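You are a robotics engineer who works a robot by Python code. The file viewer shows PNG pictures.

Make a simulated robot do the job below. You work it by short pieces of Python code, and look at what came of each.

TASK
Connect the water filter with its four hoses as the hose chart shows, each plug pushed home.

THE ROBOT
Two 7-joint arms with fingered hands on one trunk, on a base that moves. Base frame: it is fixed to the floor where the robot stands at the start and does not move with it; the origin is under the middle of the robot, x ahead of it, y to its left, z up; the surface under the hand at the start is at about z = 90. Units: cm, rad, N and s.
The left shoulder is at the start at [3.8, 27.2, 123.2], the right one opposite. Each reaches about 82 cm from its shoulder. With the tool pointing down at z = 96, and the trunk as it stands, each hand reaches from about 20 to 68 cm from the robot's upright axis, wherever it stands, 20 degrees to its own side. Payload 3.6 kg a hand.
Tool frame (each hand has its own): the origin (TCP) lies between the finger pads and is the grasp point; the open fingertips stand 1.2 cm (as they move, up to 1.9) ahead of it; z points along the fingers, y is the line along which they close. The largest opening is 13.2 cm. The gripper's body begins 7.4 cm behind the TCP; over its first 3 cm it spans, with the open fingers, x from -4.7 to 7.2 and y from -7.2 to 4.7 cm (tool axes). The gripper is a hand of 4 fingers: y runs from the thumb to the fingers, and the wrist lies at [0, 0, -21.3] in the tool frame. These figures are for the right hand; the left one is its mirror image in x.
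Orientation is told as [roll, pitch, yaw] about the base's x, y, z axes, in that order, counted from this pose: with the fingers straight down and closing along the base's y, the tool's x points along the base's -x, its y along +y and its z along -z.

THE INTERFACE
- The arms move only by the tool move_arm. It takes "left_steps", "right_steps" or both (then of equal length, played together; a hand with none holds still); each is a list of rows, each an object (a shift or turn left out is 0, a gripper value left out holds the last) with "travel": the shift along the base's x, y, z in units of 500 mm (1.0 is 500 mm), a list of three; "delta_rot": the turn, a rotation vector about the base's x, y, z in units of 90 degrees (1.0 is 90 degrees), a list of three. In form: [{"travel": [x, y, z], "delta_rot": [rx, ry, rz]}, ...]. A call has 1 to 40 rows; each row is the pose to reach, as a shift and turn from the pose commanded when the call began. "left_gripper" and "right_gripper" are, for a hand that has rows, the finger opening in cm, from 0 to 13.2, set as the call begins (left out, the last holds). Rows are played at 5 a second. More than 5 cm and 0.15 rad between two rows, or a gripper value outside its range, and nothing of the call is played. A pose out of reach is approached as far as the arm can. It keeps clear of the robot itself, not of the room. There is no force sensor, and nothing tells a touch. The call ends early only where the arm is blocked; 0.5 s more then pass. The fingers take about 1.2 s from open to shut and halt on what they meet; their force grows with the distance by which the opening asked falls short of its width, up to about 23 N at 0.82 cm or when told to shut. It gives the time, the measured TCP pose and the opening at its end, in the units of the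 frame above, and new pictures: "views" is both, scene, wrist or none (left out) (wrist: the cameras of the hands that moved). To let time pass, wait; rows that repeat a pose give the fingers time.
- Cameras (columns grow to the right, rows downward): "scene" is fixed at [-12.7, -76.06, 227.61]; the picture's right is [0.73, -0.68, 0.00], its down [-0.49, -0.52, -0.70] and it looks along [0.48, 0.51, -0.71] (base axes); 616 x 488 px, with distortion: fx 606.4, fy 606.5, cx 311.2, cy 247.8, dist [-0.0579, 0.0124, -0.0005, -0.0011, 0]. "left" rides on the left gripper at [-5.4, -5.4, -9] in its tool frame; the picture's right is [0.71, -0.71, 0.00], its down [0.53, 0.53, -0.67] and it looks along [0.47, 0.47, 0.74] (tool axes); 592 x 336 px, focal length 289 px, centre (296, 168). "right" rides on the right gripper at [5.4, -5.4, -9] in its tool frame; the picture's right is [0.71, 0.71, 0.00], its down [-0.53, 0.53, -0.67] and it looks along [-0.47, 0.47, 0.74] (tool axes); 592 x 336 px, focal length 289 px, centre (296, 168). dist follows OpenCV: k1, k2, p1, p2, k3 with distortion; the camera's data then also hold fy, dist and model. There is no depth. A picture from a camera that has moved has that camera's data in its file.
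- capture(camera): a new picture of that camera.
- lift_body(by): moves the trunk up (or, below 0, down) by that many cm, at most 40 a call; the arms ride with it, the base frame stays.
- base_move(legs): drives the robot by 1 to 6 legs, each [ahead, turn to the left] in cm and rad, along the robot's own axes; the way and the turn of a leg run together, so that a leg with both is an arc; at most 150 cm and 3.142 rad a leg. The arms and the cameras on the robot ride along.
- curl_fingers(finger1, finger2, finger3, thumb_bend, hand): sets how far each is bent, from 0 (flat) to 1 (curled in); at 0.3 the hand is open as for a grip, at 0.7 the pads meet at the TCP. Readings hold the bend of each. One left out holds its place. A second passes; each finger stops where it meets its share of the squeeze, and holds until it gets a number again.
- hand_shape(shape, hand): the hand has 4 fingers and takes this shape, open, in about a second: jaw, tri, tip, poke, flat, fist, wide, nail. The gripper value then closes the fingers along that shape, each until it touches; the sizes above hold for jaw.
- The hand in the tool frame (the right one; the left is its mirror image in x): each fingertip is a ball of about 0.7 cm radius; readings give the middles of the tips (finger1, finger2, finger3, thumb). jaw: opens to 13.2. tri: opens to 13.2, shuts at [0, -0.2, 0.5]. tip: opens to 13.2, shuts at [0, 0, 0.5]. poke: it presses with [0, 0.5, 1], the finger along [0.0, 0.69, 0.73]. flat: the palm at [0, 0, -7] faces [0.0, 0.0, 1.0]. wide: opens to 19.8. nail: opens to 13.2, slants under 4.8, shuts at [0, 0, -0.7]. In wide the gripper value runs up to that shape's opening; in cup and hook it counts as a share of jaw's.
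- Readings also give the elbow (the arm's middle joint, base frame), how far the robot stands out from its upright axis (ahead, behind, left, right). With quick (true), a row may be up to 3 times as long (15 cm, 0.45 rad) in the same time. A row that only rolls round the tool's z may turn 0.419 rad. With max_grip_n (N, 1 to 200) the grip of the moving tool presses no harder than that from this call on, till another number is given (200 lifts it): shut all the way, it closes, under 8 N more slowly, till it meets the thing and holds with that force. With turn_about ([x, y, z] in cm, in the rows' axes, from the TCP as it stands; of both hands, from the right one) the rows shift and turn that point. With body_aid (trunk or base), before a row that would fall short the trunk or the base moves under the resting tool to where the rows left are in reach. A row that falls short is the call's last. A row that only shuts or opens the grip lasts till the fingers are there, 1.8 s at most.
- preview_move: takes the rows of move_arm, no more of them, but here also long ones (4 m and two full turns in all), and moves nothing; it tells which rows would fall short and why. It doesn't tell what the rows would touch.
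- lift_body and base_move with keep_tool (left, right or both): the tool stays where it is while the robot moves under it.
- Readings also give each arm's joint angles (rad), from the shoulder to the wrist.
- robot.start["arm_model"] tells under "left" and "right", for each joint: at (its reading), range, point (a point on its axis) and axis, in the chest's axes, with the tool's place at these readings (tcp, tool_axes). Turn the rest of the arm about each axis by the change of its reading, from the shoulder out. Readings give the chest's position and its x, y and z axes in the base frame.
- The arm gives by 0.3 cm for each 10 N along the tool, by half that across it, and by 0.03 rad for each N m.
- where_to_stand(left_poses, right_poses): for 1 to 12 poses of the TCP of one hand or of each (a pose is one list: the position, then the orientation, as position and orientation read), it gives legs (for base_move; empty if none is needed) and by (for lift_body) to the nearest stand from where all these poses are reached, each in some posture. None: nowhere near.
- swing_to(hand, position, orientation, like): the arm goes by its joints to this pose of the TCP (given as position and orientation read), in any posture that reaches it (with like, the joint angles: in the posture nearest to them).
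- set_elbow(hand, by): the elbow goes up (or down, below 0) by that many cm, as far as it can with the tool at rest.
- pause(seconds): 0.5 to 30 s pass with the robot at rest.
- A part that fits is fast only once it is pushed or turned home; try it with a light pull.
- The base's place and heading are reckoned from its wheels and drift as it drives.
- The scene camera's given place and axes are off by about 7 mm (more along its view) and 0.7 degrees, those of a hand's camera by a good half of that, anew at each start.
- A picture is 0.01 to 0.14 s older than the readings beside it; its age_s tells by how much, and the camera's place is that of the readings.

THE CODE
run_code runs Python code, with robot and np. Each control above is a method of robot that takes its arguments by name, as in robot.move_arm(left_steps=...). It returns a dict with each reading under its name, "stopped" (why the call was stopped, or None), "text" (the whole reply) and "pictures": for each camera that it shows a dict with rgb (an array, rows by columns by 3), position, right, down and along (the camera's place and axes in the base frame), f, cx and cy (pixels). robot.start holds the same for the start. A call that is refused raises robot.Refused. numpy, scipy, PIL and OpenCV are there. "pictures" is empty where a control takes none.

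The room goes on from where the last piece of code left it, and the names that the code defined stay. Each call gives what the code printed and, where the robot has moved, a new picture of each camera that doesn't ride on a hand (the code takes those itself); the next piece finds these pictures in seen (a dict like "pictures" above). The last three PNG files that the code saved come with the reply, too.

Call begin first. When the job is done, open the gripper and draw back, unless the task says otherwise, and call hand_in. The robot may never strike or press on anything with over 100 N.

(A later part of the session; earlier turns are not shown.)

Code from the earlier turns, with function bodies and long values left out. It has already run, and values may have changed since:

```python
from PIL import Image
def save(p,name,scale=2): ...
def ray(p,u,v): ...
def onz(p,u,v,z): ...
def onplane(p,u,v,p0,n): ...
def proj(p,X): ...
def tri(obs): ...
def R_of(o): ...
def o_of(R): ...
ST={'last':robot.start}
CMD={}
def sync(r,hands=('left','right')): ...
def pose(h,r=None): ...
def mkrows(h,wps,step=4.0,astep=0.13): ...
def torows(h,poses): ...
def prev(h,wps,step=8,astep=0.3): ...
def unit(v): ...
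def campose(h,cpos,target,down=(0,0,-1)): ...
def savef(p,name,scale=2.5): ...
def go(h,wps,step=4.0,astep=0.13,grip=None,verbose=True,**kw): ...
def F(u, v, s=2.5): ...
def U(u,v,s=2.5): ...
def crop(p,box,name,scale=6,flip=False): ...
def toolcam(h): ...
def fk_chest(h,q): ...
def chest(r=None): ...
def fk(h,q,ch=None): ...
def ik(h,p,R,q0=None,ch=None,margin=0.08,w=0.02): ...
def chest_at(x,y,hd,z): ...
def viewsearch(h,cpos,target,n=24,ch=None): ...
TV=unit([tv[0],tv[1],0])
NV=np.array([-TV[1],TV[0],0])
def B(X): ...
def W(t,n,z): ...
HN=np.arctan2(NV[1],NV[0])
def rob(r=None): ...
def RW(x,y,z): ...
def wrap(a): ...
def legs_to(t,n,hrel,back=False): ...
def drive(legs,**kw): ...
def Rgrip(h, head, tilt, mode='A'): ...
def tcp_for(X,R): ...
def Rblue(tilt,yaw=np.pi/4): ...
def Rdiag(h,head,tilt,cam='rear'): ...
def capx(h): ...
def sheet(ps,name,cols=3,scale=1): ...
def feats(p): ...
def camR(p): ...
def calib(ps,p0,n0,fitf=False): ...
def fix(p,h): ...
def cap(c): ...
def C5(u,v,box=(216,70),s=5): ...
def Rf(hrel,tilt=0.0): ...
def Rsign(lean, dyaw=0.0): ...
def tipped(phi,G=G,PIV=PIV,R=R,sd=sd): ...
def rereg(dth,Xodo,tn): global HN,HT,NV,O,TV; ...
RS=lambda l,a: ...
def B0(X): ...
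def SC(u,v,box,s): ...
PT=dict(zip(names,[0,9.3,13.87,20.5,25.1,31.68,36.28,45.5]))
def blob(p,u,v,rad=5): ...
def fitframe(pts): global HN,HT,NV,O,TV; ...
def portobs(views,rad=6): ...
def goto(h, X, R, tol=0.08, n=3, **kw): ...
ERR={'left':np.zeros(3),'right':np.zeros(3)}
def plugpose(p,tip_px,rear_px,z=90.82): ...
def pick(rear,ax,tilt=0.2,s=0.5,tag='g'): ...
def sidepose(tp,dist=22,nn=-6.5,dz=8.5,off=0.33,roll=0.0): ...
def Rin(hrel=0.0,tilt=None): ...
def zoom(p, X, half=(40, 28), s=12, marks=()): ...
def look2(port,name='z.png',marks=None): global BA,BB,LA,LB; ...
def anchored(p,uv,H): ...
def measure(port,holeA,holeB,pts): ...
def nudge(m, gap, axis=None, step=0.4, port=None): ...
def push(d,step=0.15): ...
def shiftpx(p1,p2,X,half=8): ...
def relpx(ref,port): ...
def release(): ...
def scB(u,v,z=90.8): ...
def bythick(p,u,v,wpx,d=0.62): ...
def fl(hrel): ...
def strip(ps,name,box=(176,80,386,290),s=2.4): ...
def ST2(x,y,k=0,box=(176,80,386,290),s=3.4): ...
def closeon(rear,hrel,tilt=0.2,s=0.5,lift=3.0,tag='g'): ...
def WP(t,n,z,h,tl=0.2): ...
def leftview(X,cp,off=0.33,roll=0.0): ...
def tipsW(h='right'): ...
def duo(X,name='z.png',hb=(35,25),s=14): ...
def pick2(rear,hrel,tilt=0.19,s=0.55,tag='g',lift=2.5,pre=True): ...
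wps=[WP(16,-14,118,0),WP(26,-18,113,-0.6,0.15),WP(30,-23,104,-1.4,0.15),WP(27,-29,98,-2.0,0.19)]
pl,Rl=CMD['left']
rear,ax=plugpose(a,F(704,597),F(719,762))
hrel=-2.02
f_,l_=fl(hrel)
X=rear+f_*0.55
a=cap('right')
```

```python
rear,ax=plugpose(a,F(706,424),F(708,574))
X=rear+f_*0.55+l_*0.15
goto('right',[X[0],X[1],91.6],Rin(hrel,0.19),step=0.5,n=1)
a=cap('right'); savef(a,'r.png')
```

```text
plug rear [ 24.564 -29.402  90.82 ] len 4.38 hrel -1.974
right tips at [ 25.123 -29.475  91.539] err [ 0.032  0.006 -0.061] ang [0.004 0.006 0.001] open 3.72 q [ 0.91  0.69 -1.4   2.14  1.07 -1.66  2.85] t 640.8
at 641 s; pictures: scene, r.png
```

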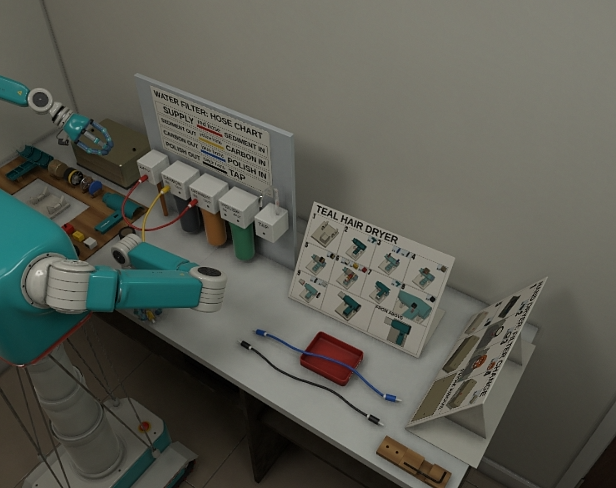

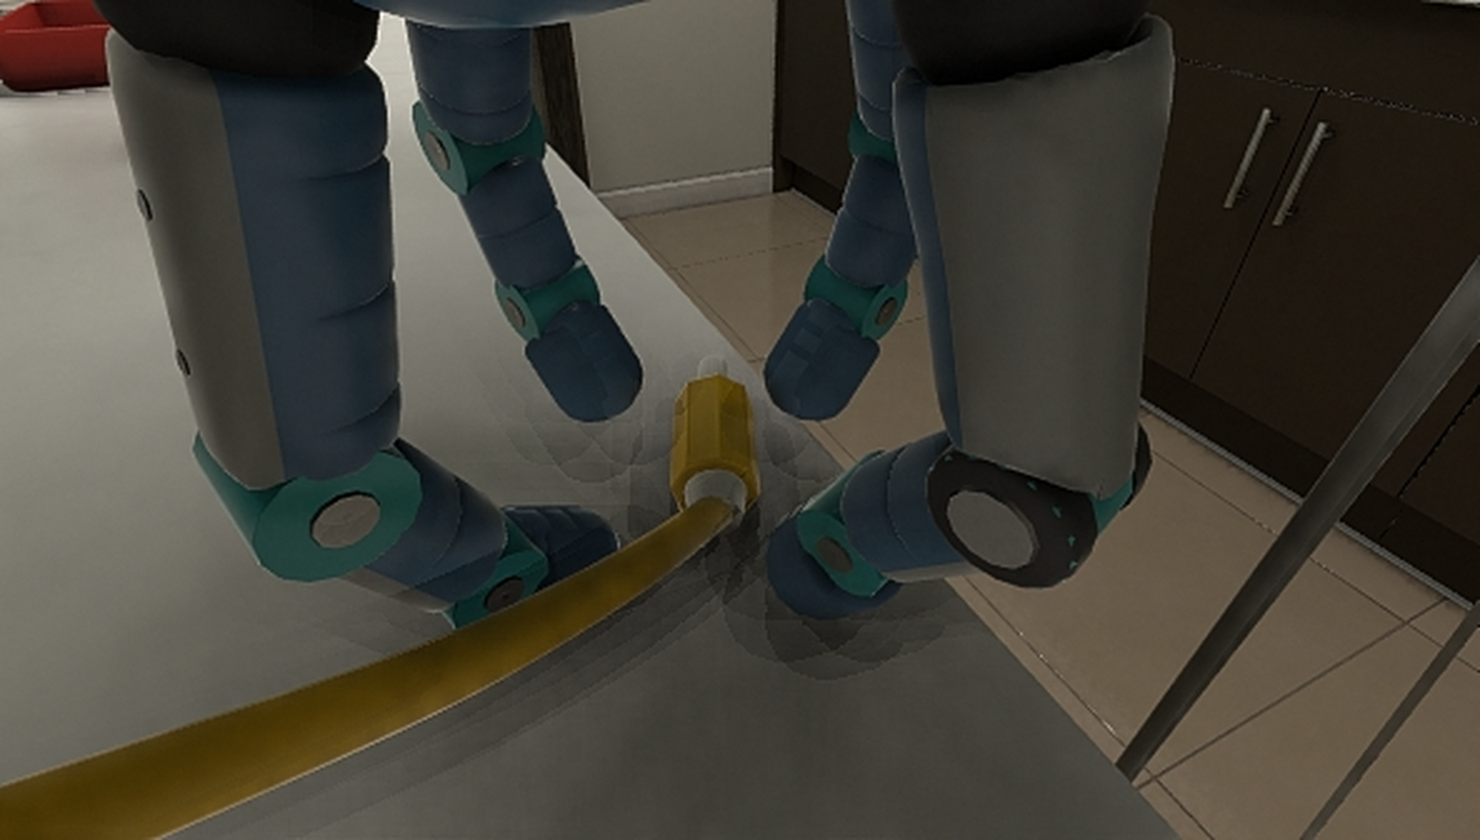

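```python
R=pick2(rear,-2.0,s=0.5,pre=False)
```

```text
right tips at [ 25.063 -29.684  91.389] err [-0.06  -0.063 -0.011] ang [ 0.003  0.005 -0.001] open 2.86 q [ 0.91  0.68 -1.41  2.14  1.06 -1.66  2.85] t 643.2
[91.04  91.615 91.533 91.03 ] 0.1
[90.77  91.345 91.263 90.76 ] 0.03
[90.664 91.233 91.148 90.596] 0.12
[[0.49, 0.01, 0.75], [0.02, 1.68, 0.48], [-2.12, 0.02, 0.48], [0.01, -1.46, 0.46]] [90.691 91.231 91.293 90.849]
right at [21.87 35.3  93.8 ] err [ 0.31   0.076 -0.062] [0.002 0.003 0.001] open 1.41 q [ 0.929  0.691 -1.377  2.175  1.1   -1.695  2.862] t 648.7
[[0.1, -0.07, 0.32], [-0.04, 0.99, 0.2], [-2.12, 0.02, 0.48], [-0.03, -0.88, 0.37]]
at 649 s; pictures: scene, g.png
```

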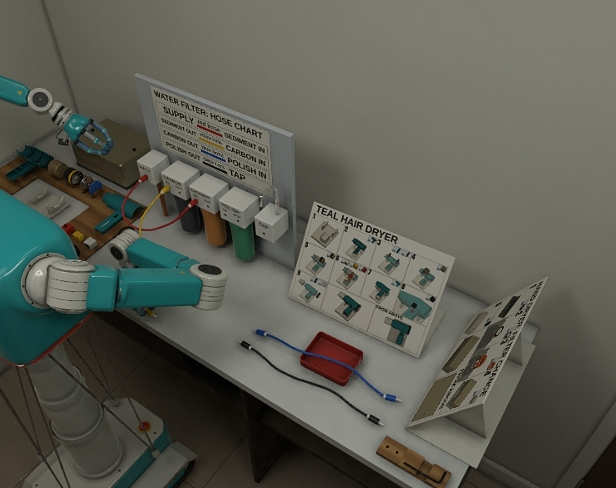

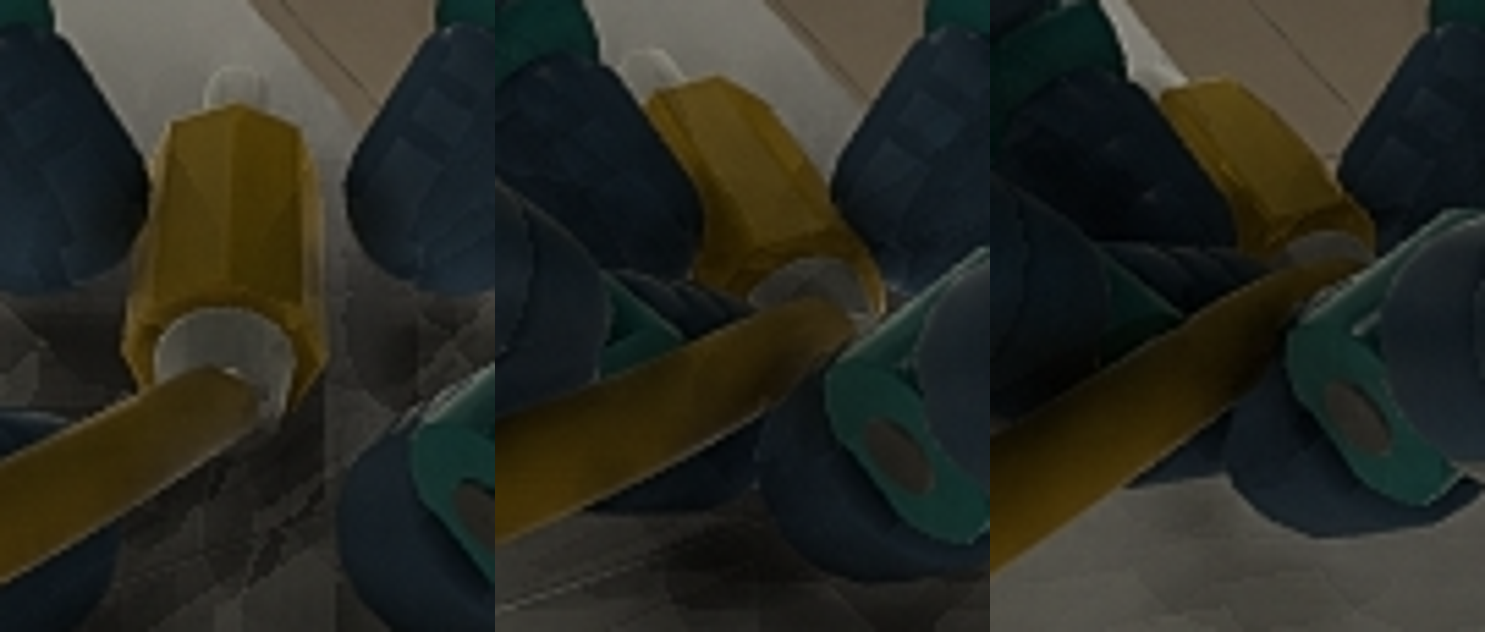

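```python
wps=[WP(29,-25,93.2,-2.05,0.19),WP(35,-18.5,93.2,-2.35,0.19)]
x=prev('right',wps+[WP(35,-18.5,91.3,-2.35,0.19)])
go('right',wps,step=1.0,astep=0.06)
print(ST['last']['right_fingertips'])
a=cap('right'); savef(a,'r.png')
```

```text
every row is in reach
right fingertips at the last pose, as now bent (base frame): [[35.4, 28.2, 91.4], [35.5, 27.3, 91.6], [33.3, 27.6, 91.4], [35.1, 29.0, 91.2]]
right at [35.47 28.17 93.51] err [ 0.422  0.013 -0.181] [0.001 0.002 0.007] open 1.41 q [ 0.93   0.92  -1.237  1.845  1.25  -1.55   2.656] t 652.3
[[0.1, -0.07, 0.32], [-0.04, 0.99, 0.2], [-2.12, 0.02, 0.48], [-0.03, -0.88, 0.37]]
at 652 s; pictures: scene, r.png
```

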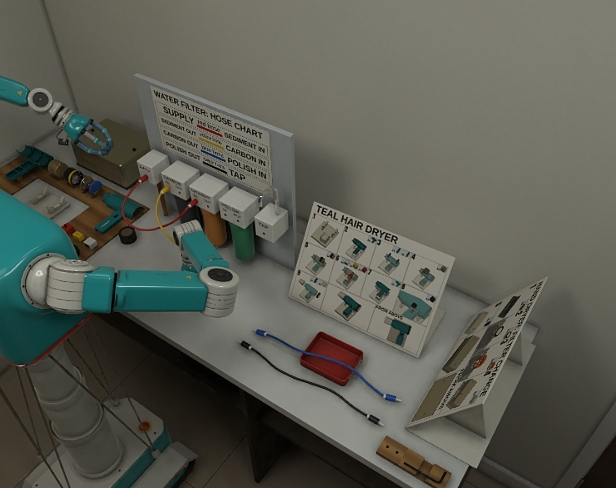

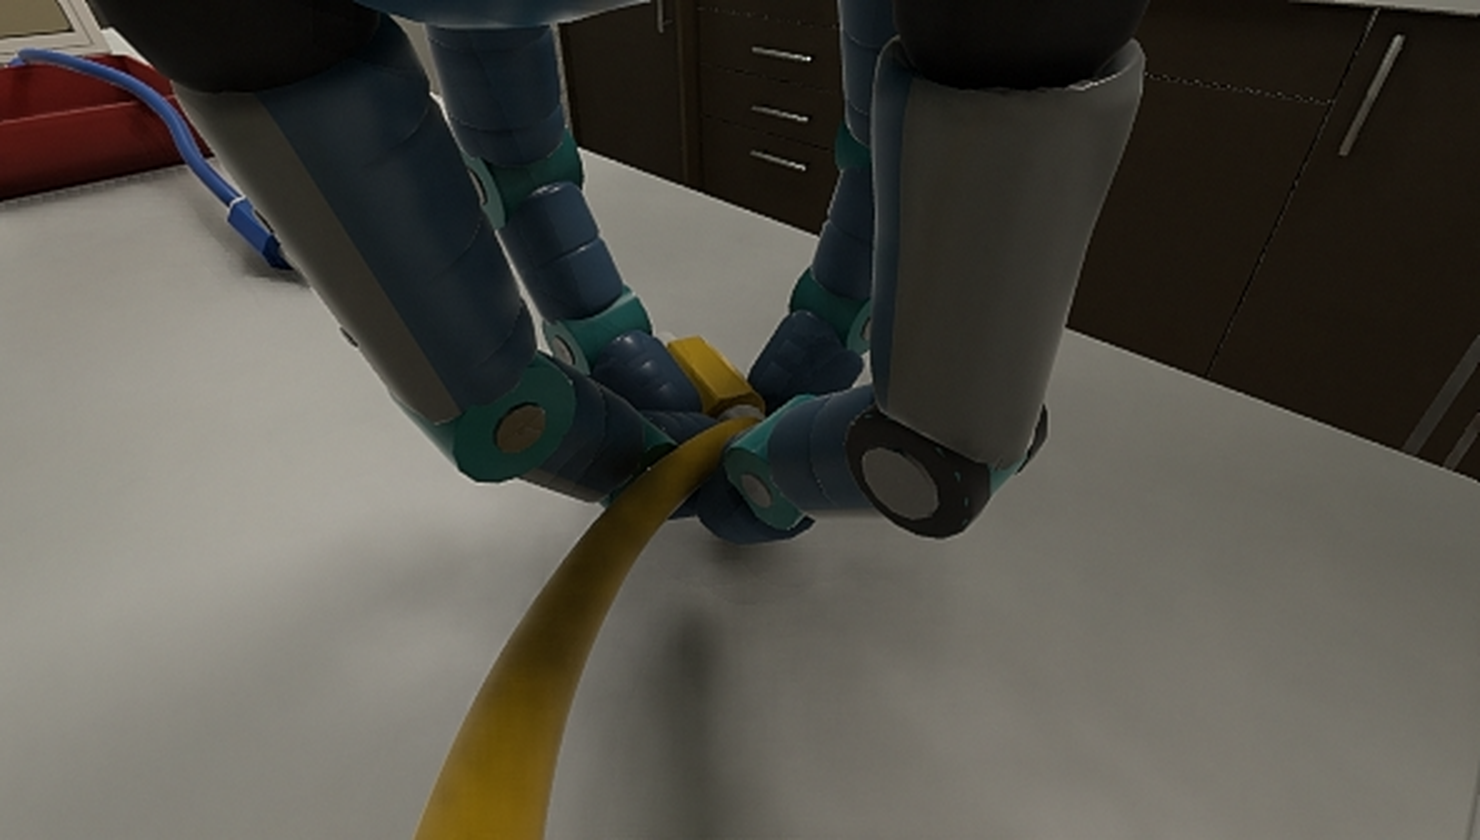

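```python
go('right',[WP(35,-18.5,92.2,-2.6,0.19)],step=0.6,astep=0.06)
goto('right',W(35,-18.5,91.3),Rin(-2.6,0.19),step=0.3,n=1)
p,R=CMD['right']; go('right',[(p+[0,0,0.15],R)],step=0.03,grip=3.8,verbose=False)
r=robot.pause(seconds=1.0); ST['last']=r
a=cap('right'); savef(a,'r.png')
```

```text
right at [35.44 28.17 92.52] err [ 0.373  0.027 -0.171] [0.    0.002 0.002] open 1.41 q [ 0.89   0.908 -1.199  1.798  1.265 -1.541  2.852] t 653.6
right tips at [ 35.064 -18.379  91.489] err [ 0.133 -0.033  0.189] ang [-0.003  0.002  0.004] open 1.41 q [ 0.88  0.9  -1.2   1.79  1.25 -1.53  2.85] t 655.1
at 658 s; pictures: scene, r.png
```

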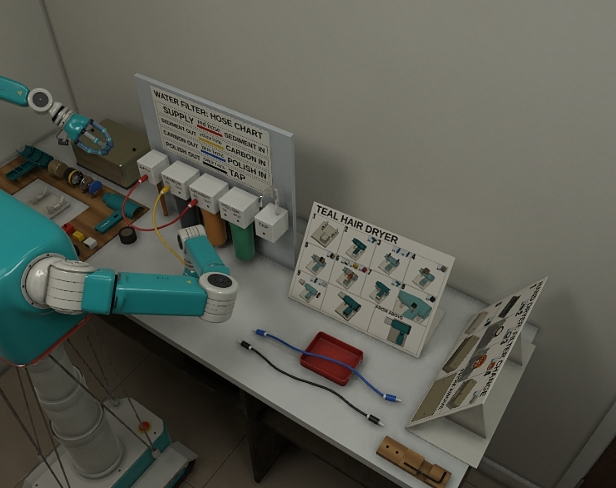

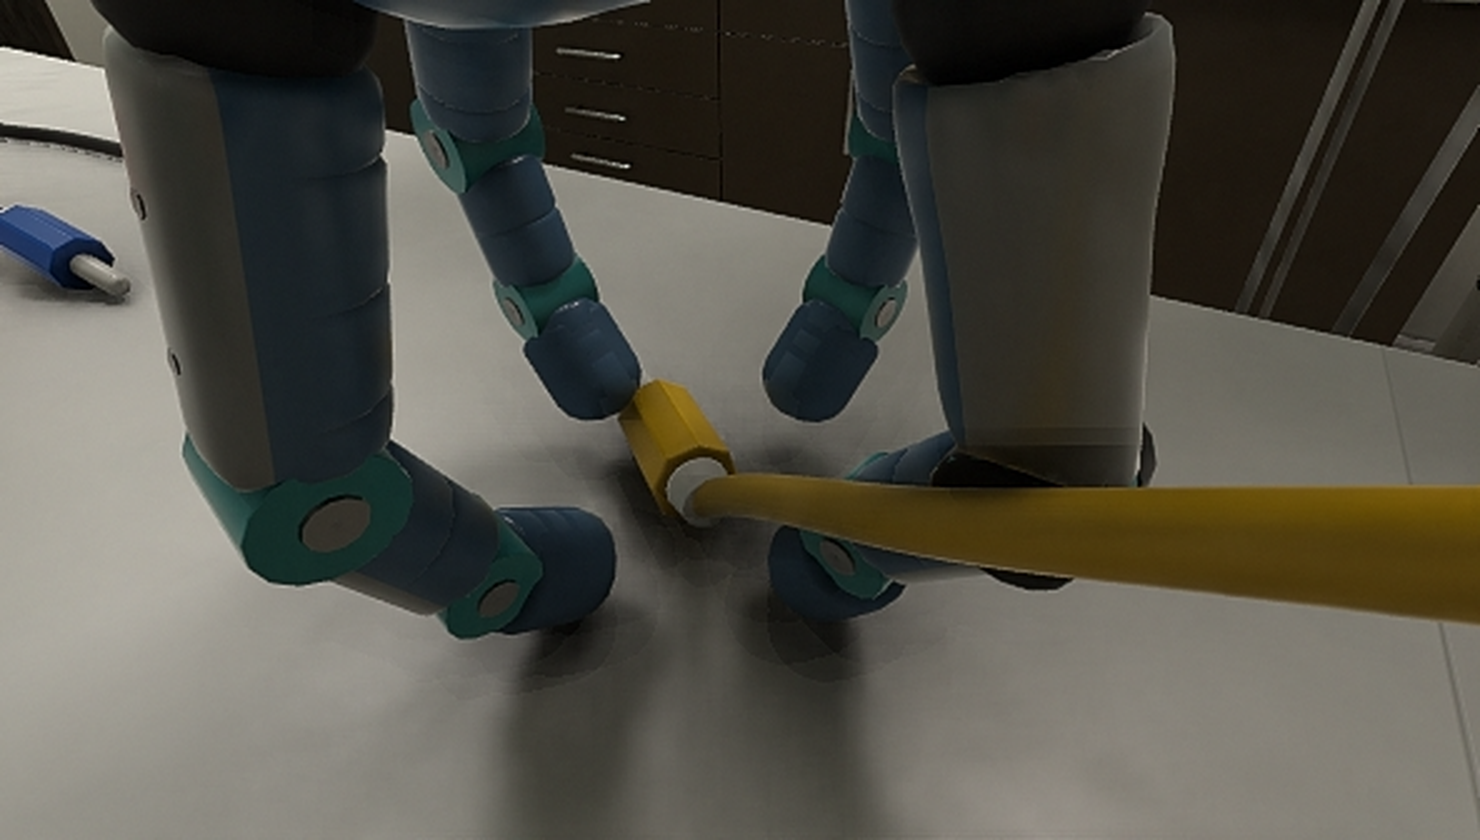

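```python
def depthpt(p,uv,w,dia=0.66,s=2.5):
    u,v=F(*uv); d=p['f']*dia/(w/s); return np.array(p['position'])+d*(np.array(p['along'])+np.array(p['right'])*(u-p['cx'])/p['f']+np.array(p['down'])*(v-p['cy'])/p['f'])
for uv,w in (((1480,553),135),((1100,540),105),((900,517),70),((760,495),47)): print(B(depthpt(a,uv,w)))
print('cam',B(a['position']))
rear,ax=plugpose(a,F(640,385),F(700,500))
p,R_=leftview(W(26,-14,97),W(-2,-30,118),off=0.33)
print(B(p)); x=prev('left',[(p,R_)])
```

```text
[ 27.761 -14.755  96.497]
[ 29.305 -14.689  95.812]
[ 30.844 -15.771  94.328]
[ 33.235 -17.345  92.227]
cam [ 29.582 -10.782  99.133]
plug rear [ 34.777 -18.053  90.82 ] len 3.72 hrel -2.213
[  7.863 -24.364 114.794]
every row is in reach
left fingertips at the last pose, as now bent (base frame): [[22.8, 53.0, 113.8], [23.5, 52.2, 114.5], [24.4, 53.1, 114.5], [23.7, 53.9, 113.8]]
at 658 s; pictures: scene
```

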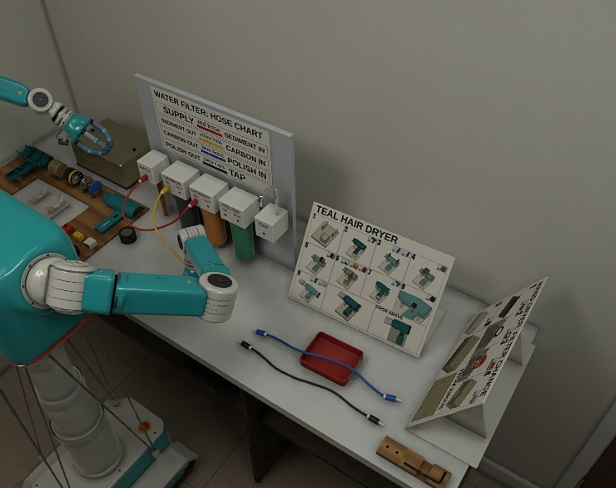

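```python
p,R_=leftview(W(26,-14,96),W(-2,-32,116),off=0.4)
pl,Rl=CMD['left']
go('left',[(pl-NV*10,Rl),(p,R_)],step=2.5)
b=cap('left'); savef(b,'l.png')
```

```text
left at [ 22.07  52.94 113.87] err [ 0.449  0.095 -0.146] [ 0.    -0.004  0.003] open 0.37 q [ 2.464  0.454 -2.272  2.473  0.068 -0.565  1.782] t 660.7
at 661 s; pictures: scene, l.png
```

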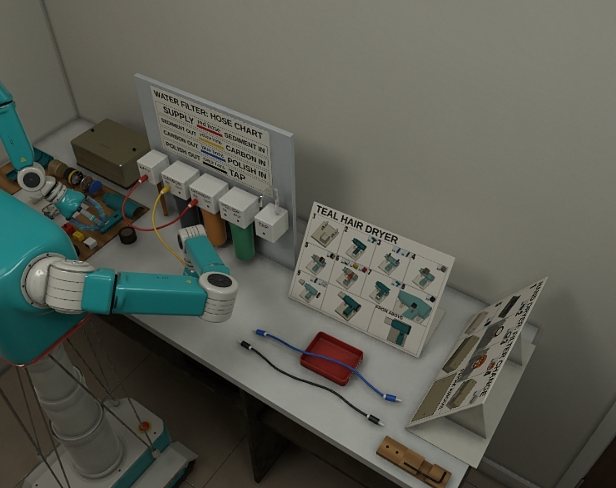

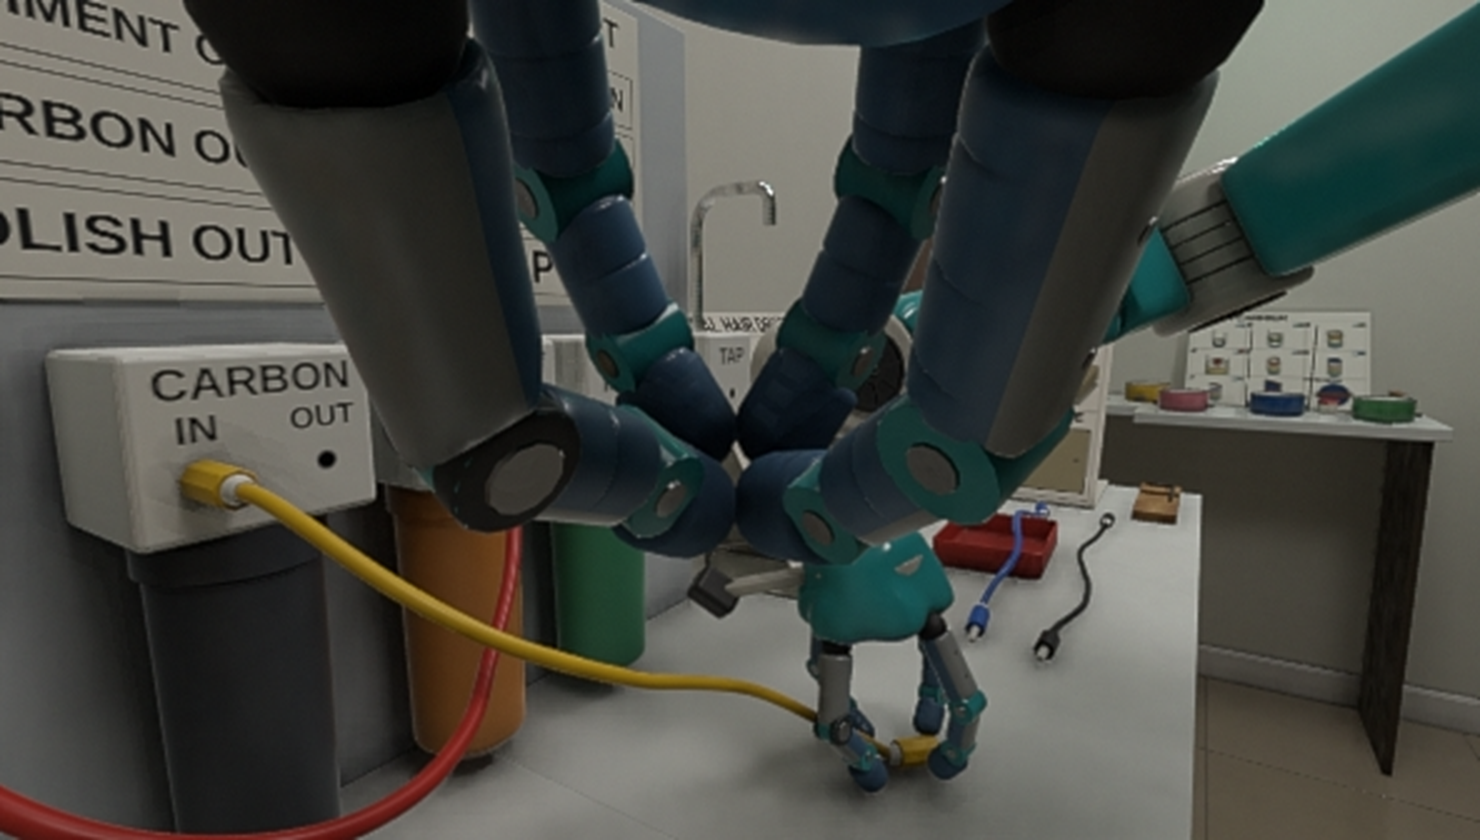

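```python
hrel=-2.12; f_,l_=fl(hrel); X=rear+f_*0.55
goto('right',[X[0],X[1],91.7],Rin(hrel,0.19),step=0.3,astep=0.05,n=1)
a=cap('right'); savef(a,'r.png')
b=cap('left'); zb,_=zoom(b,X,half=(60,40),s=10); Image.fromarray(zb).save('l.png')
```

```text
right tips at [ 35.276 -18.308  91.719] err [ 0.038 -0.024  0.019] ang [0.005 0.001 0.003] open 3.88 q [ 0.94  0.92 -1.29  1.86  1.2  -1.51  2.47] t 664.1
at 664 s; pictures: scene, r.png, l.png
```

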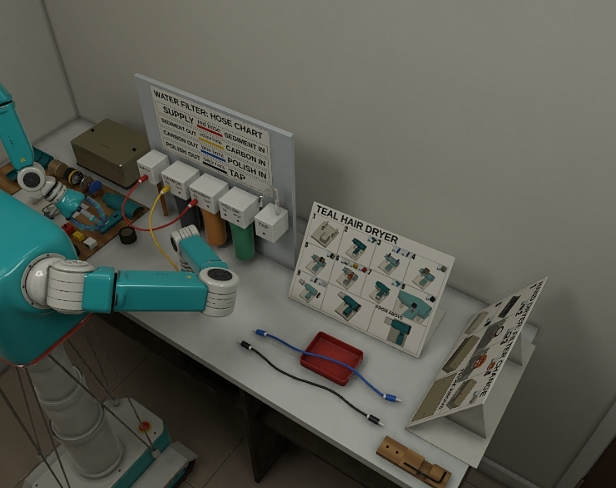

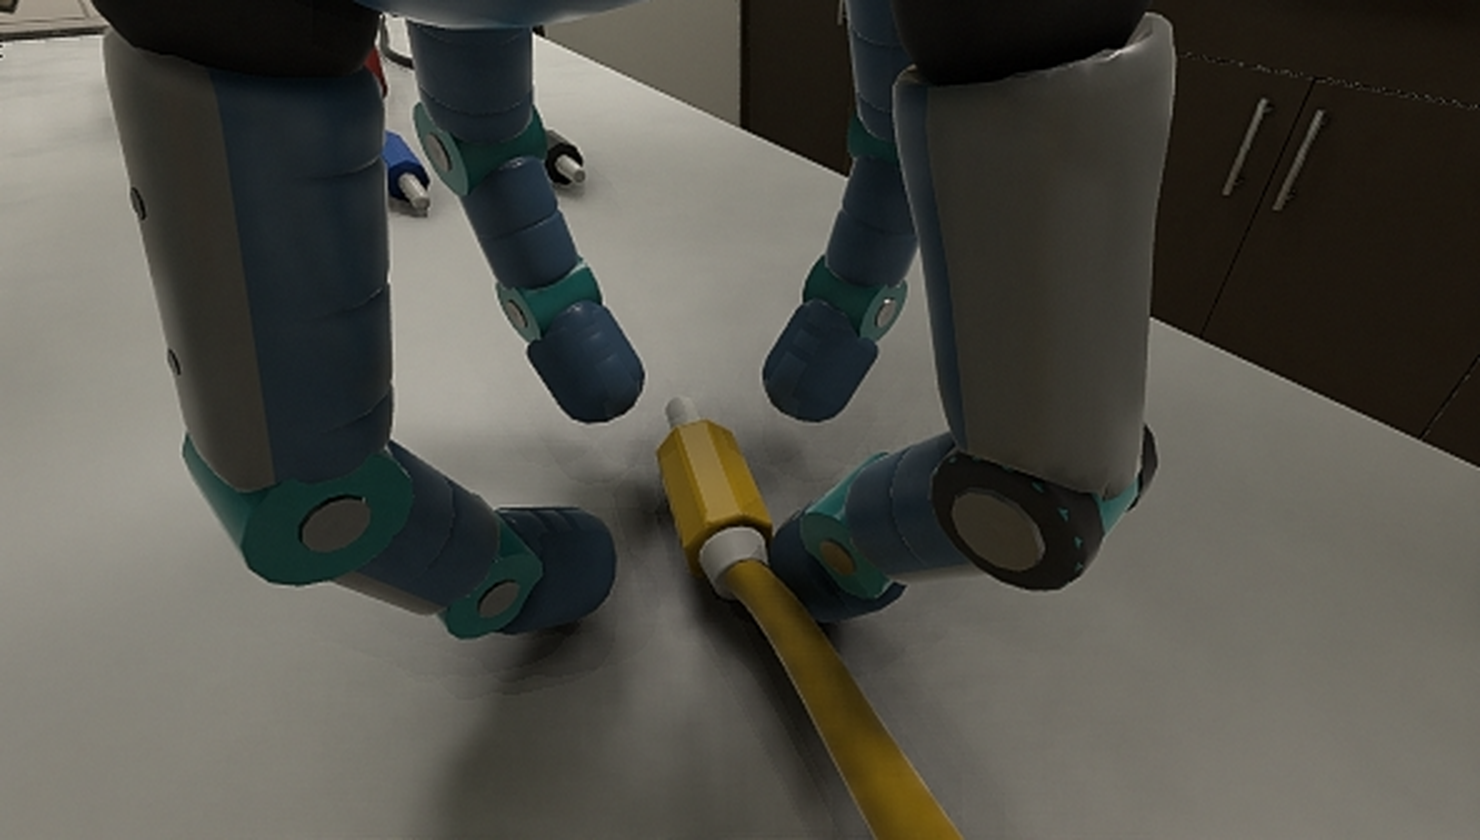

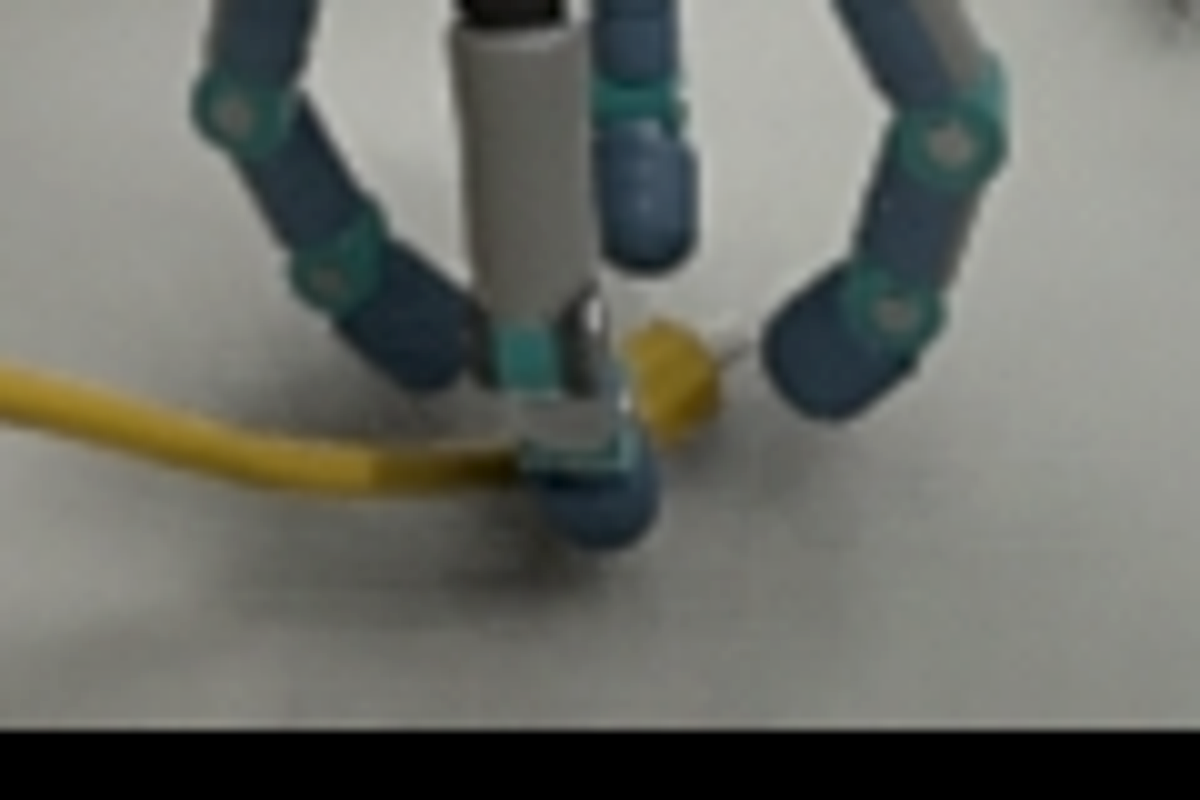

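```python
rear,ax=plugpose(a,F(679,408),F(743,579))
hrel=wrap(np.arctan2(ax[1],ax[0])-HN); f_,l_=fl(hrel); X=rear+f_*0.6
goto('right',[X[0],X[1],91.7],Rin(hrel,0.19),step=0.3,astep=0.05,n=1)
a=cap('right'); savef(a,'r.png')
```

```text
plug rear [ 33.255 -17.951  90.82 ] len 4.6 hrel -1.835
right tips at [ 33.85  -18.071  91.749] err [ 0.039 -0.006  0.049] ang [-0.001  0.     0.004] open 3.73 q [ 0.97  0.88 -1.34  1.88  1.15 -1.52  2.26] t 666.3
at 666 s; pictures: scene, r.png
```

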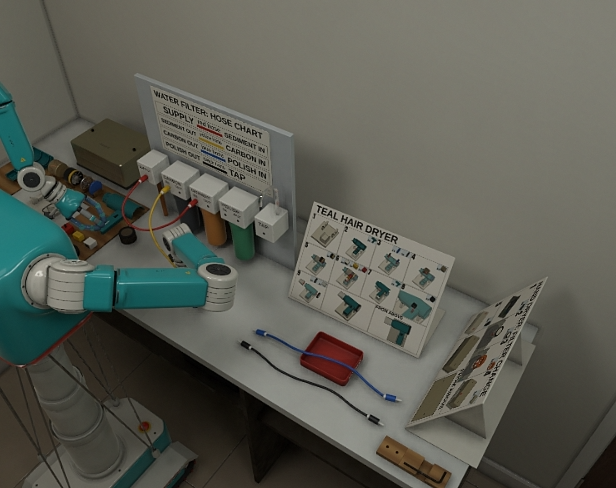

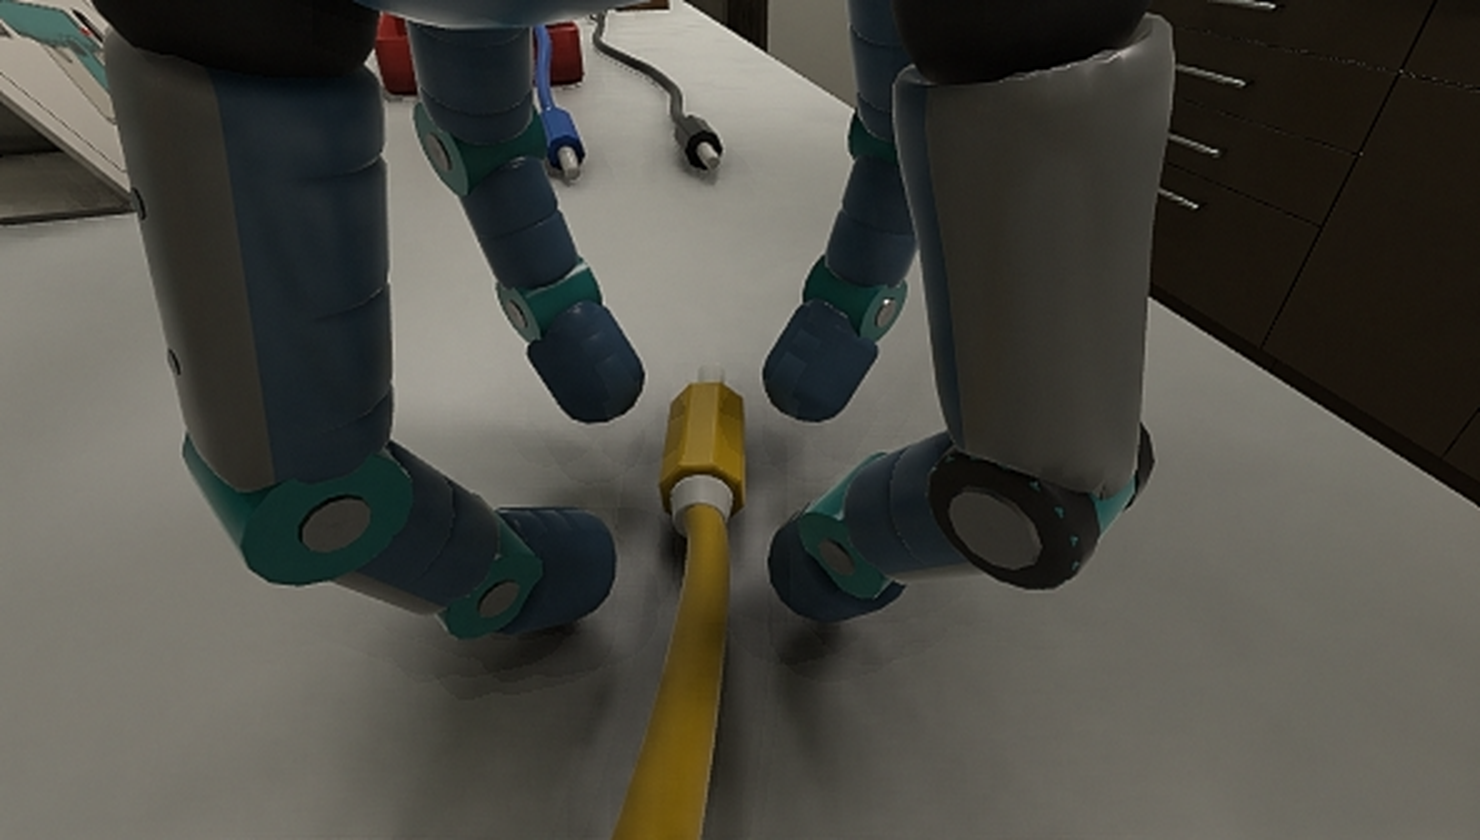

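```python
def strip3(ps,name):
    ims=[np.asarray(Image.fromarray(np.asarray(q['rgb'])[::-1,::-1][120:235,236:326].astype(np.uint8)).resize((378,483),Image.BICUBIC)) for q in ps]
    Image.fromarray(np.hstack(ims)).save(name)
def hold(h='right',grip=None,n=3,dz=0.0):
    p,R=CMD[h]; P=(p+[0,0,dz],R); a={h+'_steps':torows(h,[P]*n)}
    if grip is not None: a[h+'_gripper']=grip
    r=robot.move_arm(**a); ST['last']=r; CMD[h]=P; return r
def pick3(rear,hrel,tilt=0.19,s=0.6,tag='g',lift=2.5,zr=90.82):
    f_,l_=fl(hrel); R=Rin(hrel,tilt); X=rear+f_*s
    go('right',[(tcp_for([X[0],X[1],91.6],R)+ERR['right'],R)],step=0.15,grip=2.95,verbose=False,astep=0.05)
    goto('right',[X[0],X[1],91.3],R,step=0.3,n=2,tol=0.06)
    for k in range(3):
        z=tipsW()[[0,3],2].mean()
        if z<zr+0.04: break
        hold(dz=max(zr-z,-0.25)); print(tipsW()[:,2])
    a=cap('right')
    hold(grip=2.3,dz=-0.08); print(ST['last']['right_fingertips'],tipsW()[:,2])
    hold(grip=1.7,dz=-0.08); print(ST['last']['right_fingertips'],tipsW()[:,2]); b=cap('right')
    hold(grip=0,n=5); print(ST['last']['right_fingertips'],tipsW()[:,2]); c=cap('right')
    p,R=CMD['right']; r=go('right',[(p+[0,0,lift],R)],step=0.5); print(r['right_fingertips']); d=cap('right')
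    strip3([a,b,c,d],tag+'.png'); return R
rear,ax=plugpose(a,F(712,373),F(699,518))
R=pick3(rear,wrap(np.arctan2(ax[1],ax[0])-HN))
```

```text
plug rear [ 33.392 -18.08   90.82 ] len 4.5 hrel -1.852
right tips at [ 34.165 -18.385  91.289] err [-0.089 -0.223 -0.011] ang [-0.001  0.002  0.006] open 2.92 q [ 0.96  0.89 -1.34  1.88  1.14 -1.51  2.27] t 669.1
[90.843 91.372 91.346 90.806]
[[1.22, -0.05, 0.19], [0.06, 1.61, 0.43], [-1.66, 0.03, 0.43], [-0.02, -1.38, 0.22]] [91.319 91.468 91.49  91.28 ]
[[1.12, 0.03, 0.26], [0.05, 1.66, 0.51], [-1.66, 0.04, 0.44], [-0.01, -1.24, 0.3]] [91.318 91.439 91.517 91.258]
[[1.12, 0.03, 0.26], [0.0, 1.42, 0.53], [-1.47, 0.01, 0.49], [-0.03, -1.16, 0.34]] [91.298 91.37  91.418 91.214]
right at [34.86 29.   93.9 ] err [ 0.252 -0.023 -0.18 ] [-0.003  0.002  0.003] open 1.93 q [ 0.983  0.909 -1.311  1.918  1.178 -1.548  2.278] t 675.3
[[1.12, 0.03, 0.26], [0.0, 1.42, 0.53], [-1.46, -0.06, 0.4], [-0.06, -1.04, 0.24]]
at 675 s; pictures: scene, g.png
```

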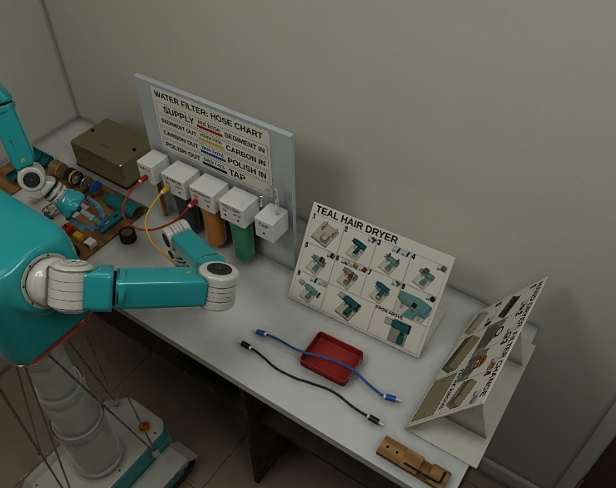

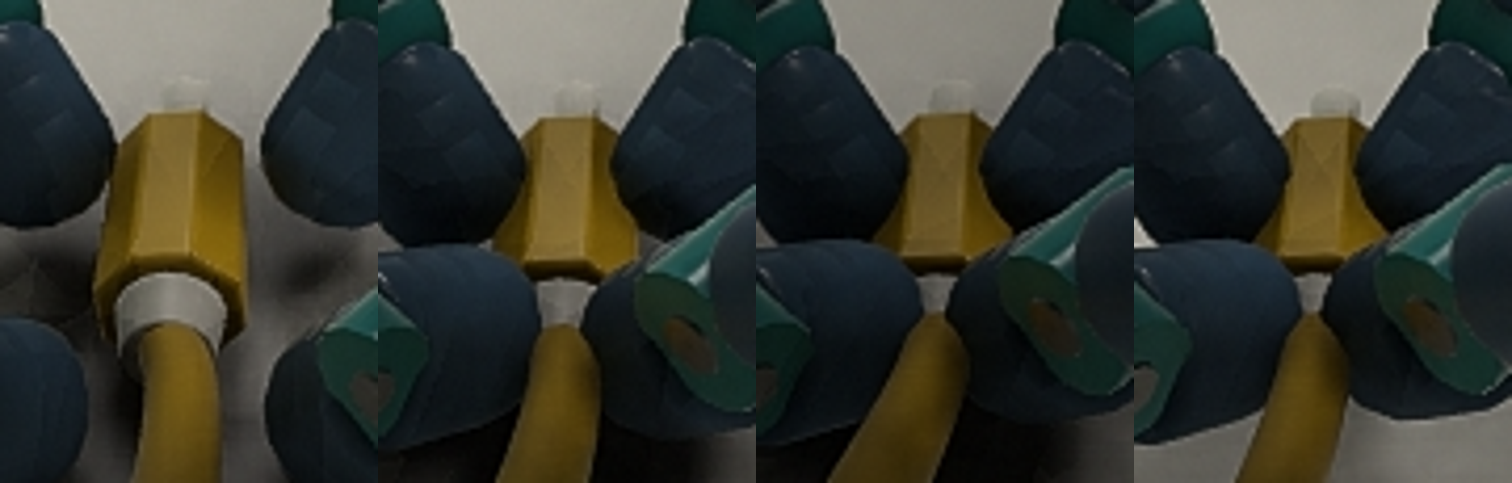

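```python
p,R=CMD['right']; go('right',[(p-[0,0,2.4],R)],step=0.5,verbose=False); print(tipsW()[:,2])
hold(grip=3.0,n=4,dz=0.1); print(tipsW()[:,2])
a=cap('right'); savef(a,'r.png')
```

```text
[91.295 91.374 91.5   91.331]
[90.954 91.501 91.538 90.856]
at 678 s; pictures: scene, r.png
```

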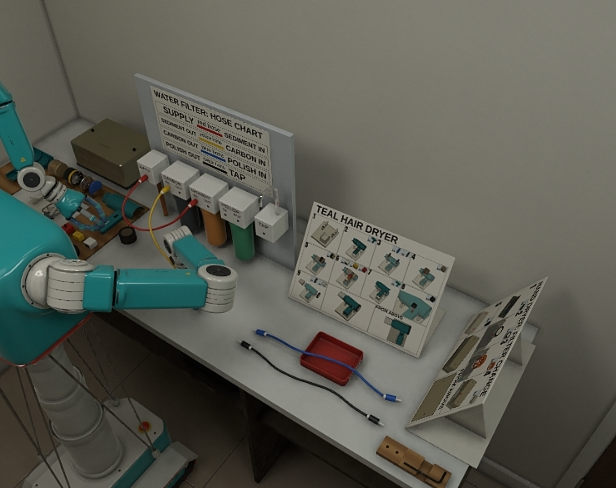

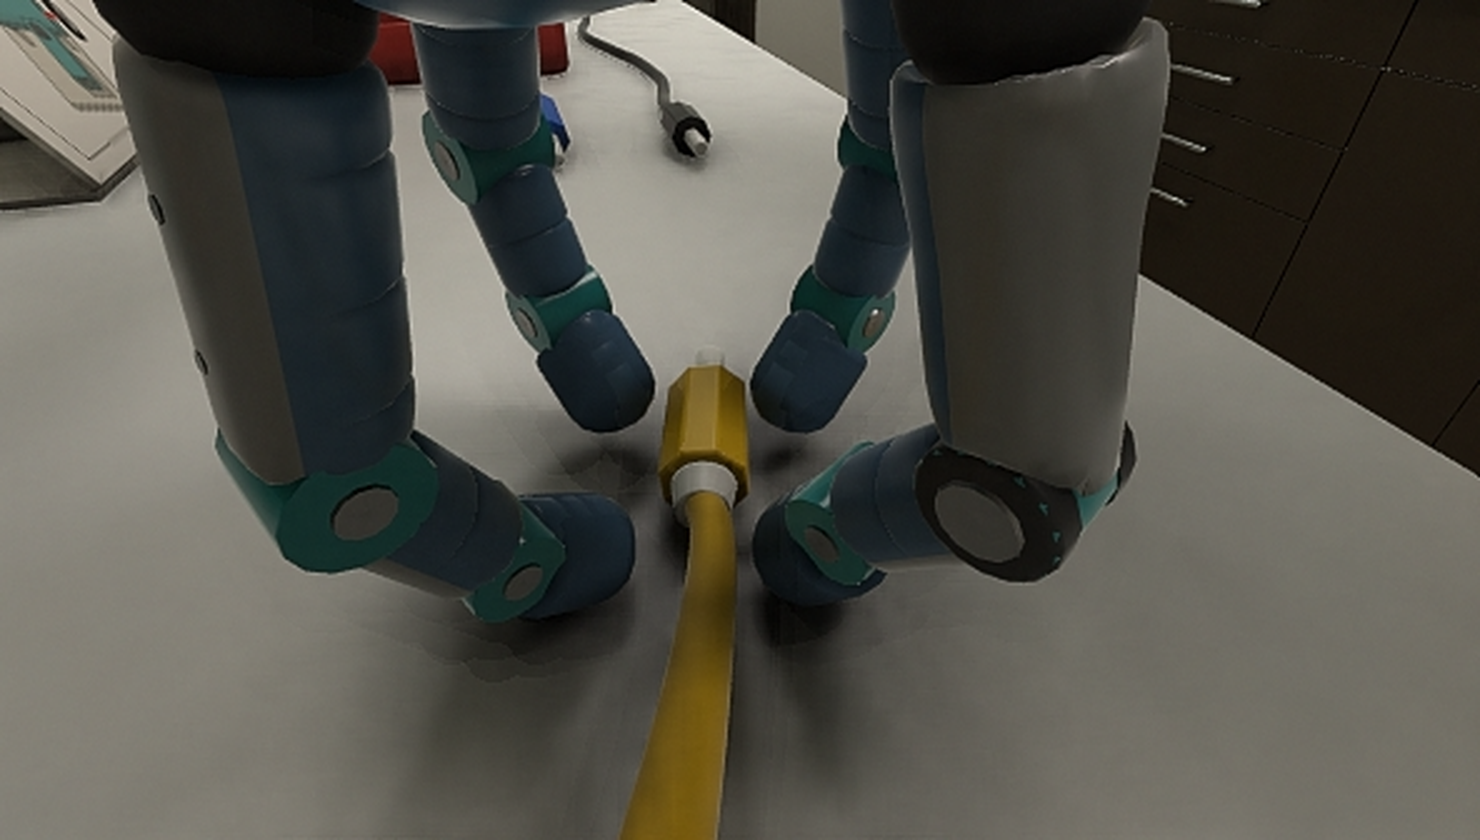

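```python
f_,l_=fl(-1.852); p,R=CMD['right']; go('right',[(p-f_*0.15,R)],step=0.1,verbose=False)
z0=(pose('right')[0]-CMD['right'][0])[2]
for k in range(2):
    hold(dz=-0.2); print(tipsW()[:,2],round((pose('right')[0]-CMD['right'][0])[2]-z0,2))
a=cap('right')
hold(grip=0,dz=-0.1,n=6); print(ST['last']['right_fingertips'],tipsW()[:,2]); b=cap('right')
p,R=CMD['right']; r=go('right',[(p+[0,0,2.5],R)],step=0.5); print(r['right_fingertips']); c=cap('right')
strip3([a,b,c],'g.png')
```

```text
[90.882 91.423 91.453 90.886] 0.21
[90.88  91.409 91.434 90.879] 0.4
[[0.99, 0.05, 0.42], [0.04, 1.46, 0.46], [-1.67, 0.05, 0.53], [0.06, -1.15, 0.43]] [90.762 91.036 91.009 90.717]
right at [34.97 29.23 93.71] err [ 0.355  0.057 -0.07 ] [-0.001  0.002  0.005] open 1.53 q [ 0.983  0.904 -1.319  1.909  1.173 -1.538  2.278] t 683.5
[[0.99, 0.05, 0.42], [-0.04, 1.48, 0.47], [-1.67, 0.05, 0.53], [0.02, -1.24, 0.34]]
at 683 s; pictures: scene, g.png
```

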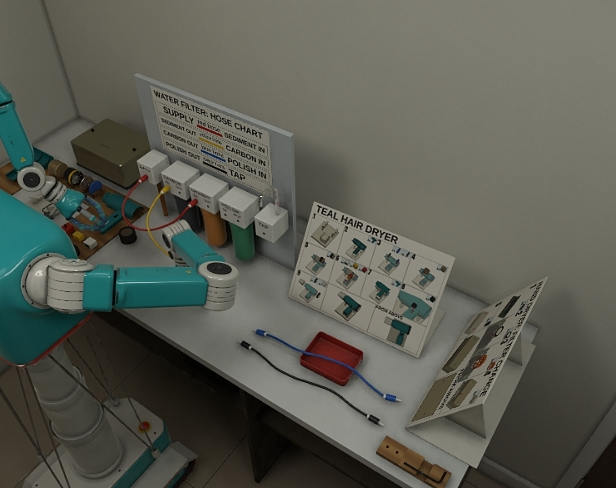

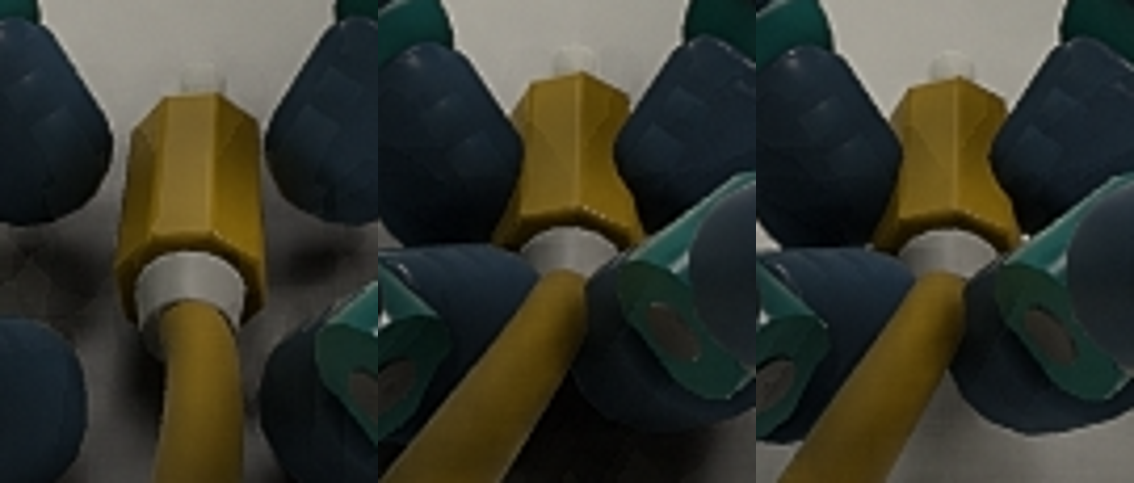

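```python
pl,Rl=CMD['left']; p,R_=sidepose(PT['SOUT'],dist=21,nn=-10,dz=8.5); print(B(p))
go('left',[(pl+[0,0,7],Rl),(p+[0,0,3]-TV*4,R_),(p,R_)],step=2.5)
go('right',[WP(33,-19,99,-1.6,0.19),WP(30.5,-19,105,-1.0,0.2),WP(27,-17,109.5,-0.4,0.2),WP(25.1,-11,110.2,0,0.21)],step=1.2,astep=0.07)
print(ST['last']['right_fingertips'])
a=cap('right'); savef(a,'r.png')
```

```text
[ 14.907  -5.357 117.693]
left at [ 43.68  50.95 117.45] err [ 0.607  0.262 -0.243] [ 0.002 -0.004  0.004] open 0.37 q [ 2.121  0.511 -2.152  1.625 -0.072  0.106  1.508] t 686.8
right at [ 40.16  39.47 110.54] err [ 0.288  0.037 -0.149] [ 0.002 -0.001  0.005] open 1.47 q [ 1.36   0.911 -1.244  1.965  1.353 -1.477  0.539] t 693.0
[[0.99, 0.05, 0.42], [-0.04, 1.48, 0.47], [-1.67, 0.05, 0.53], [0.02, -1.24, 0.34]]
at 693 s; pictures: scene, r.png
```

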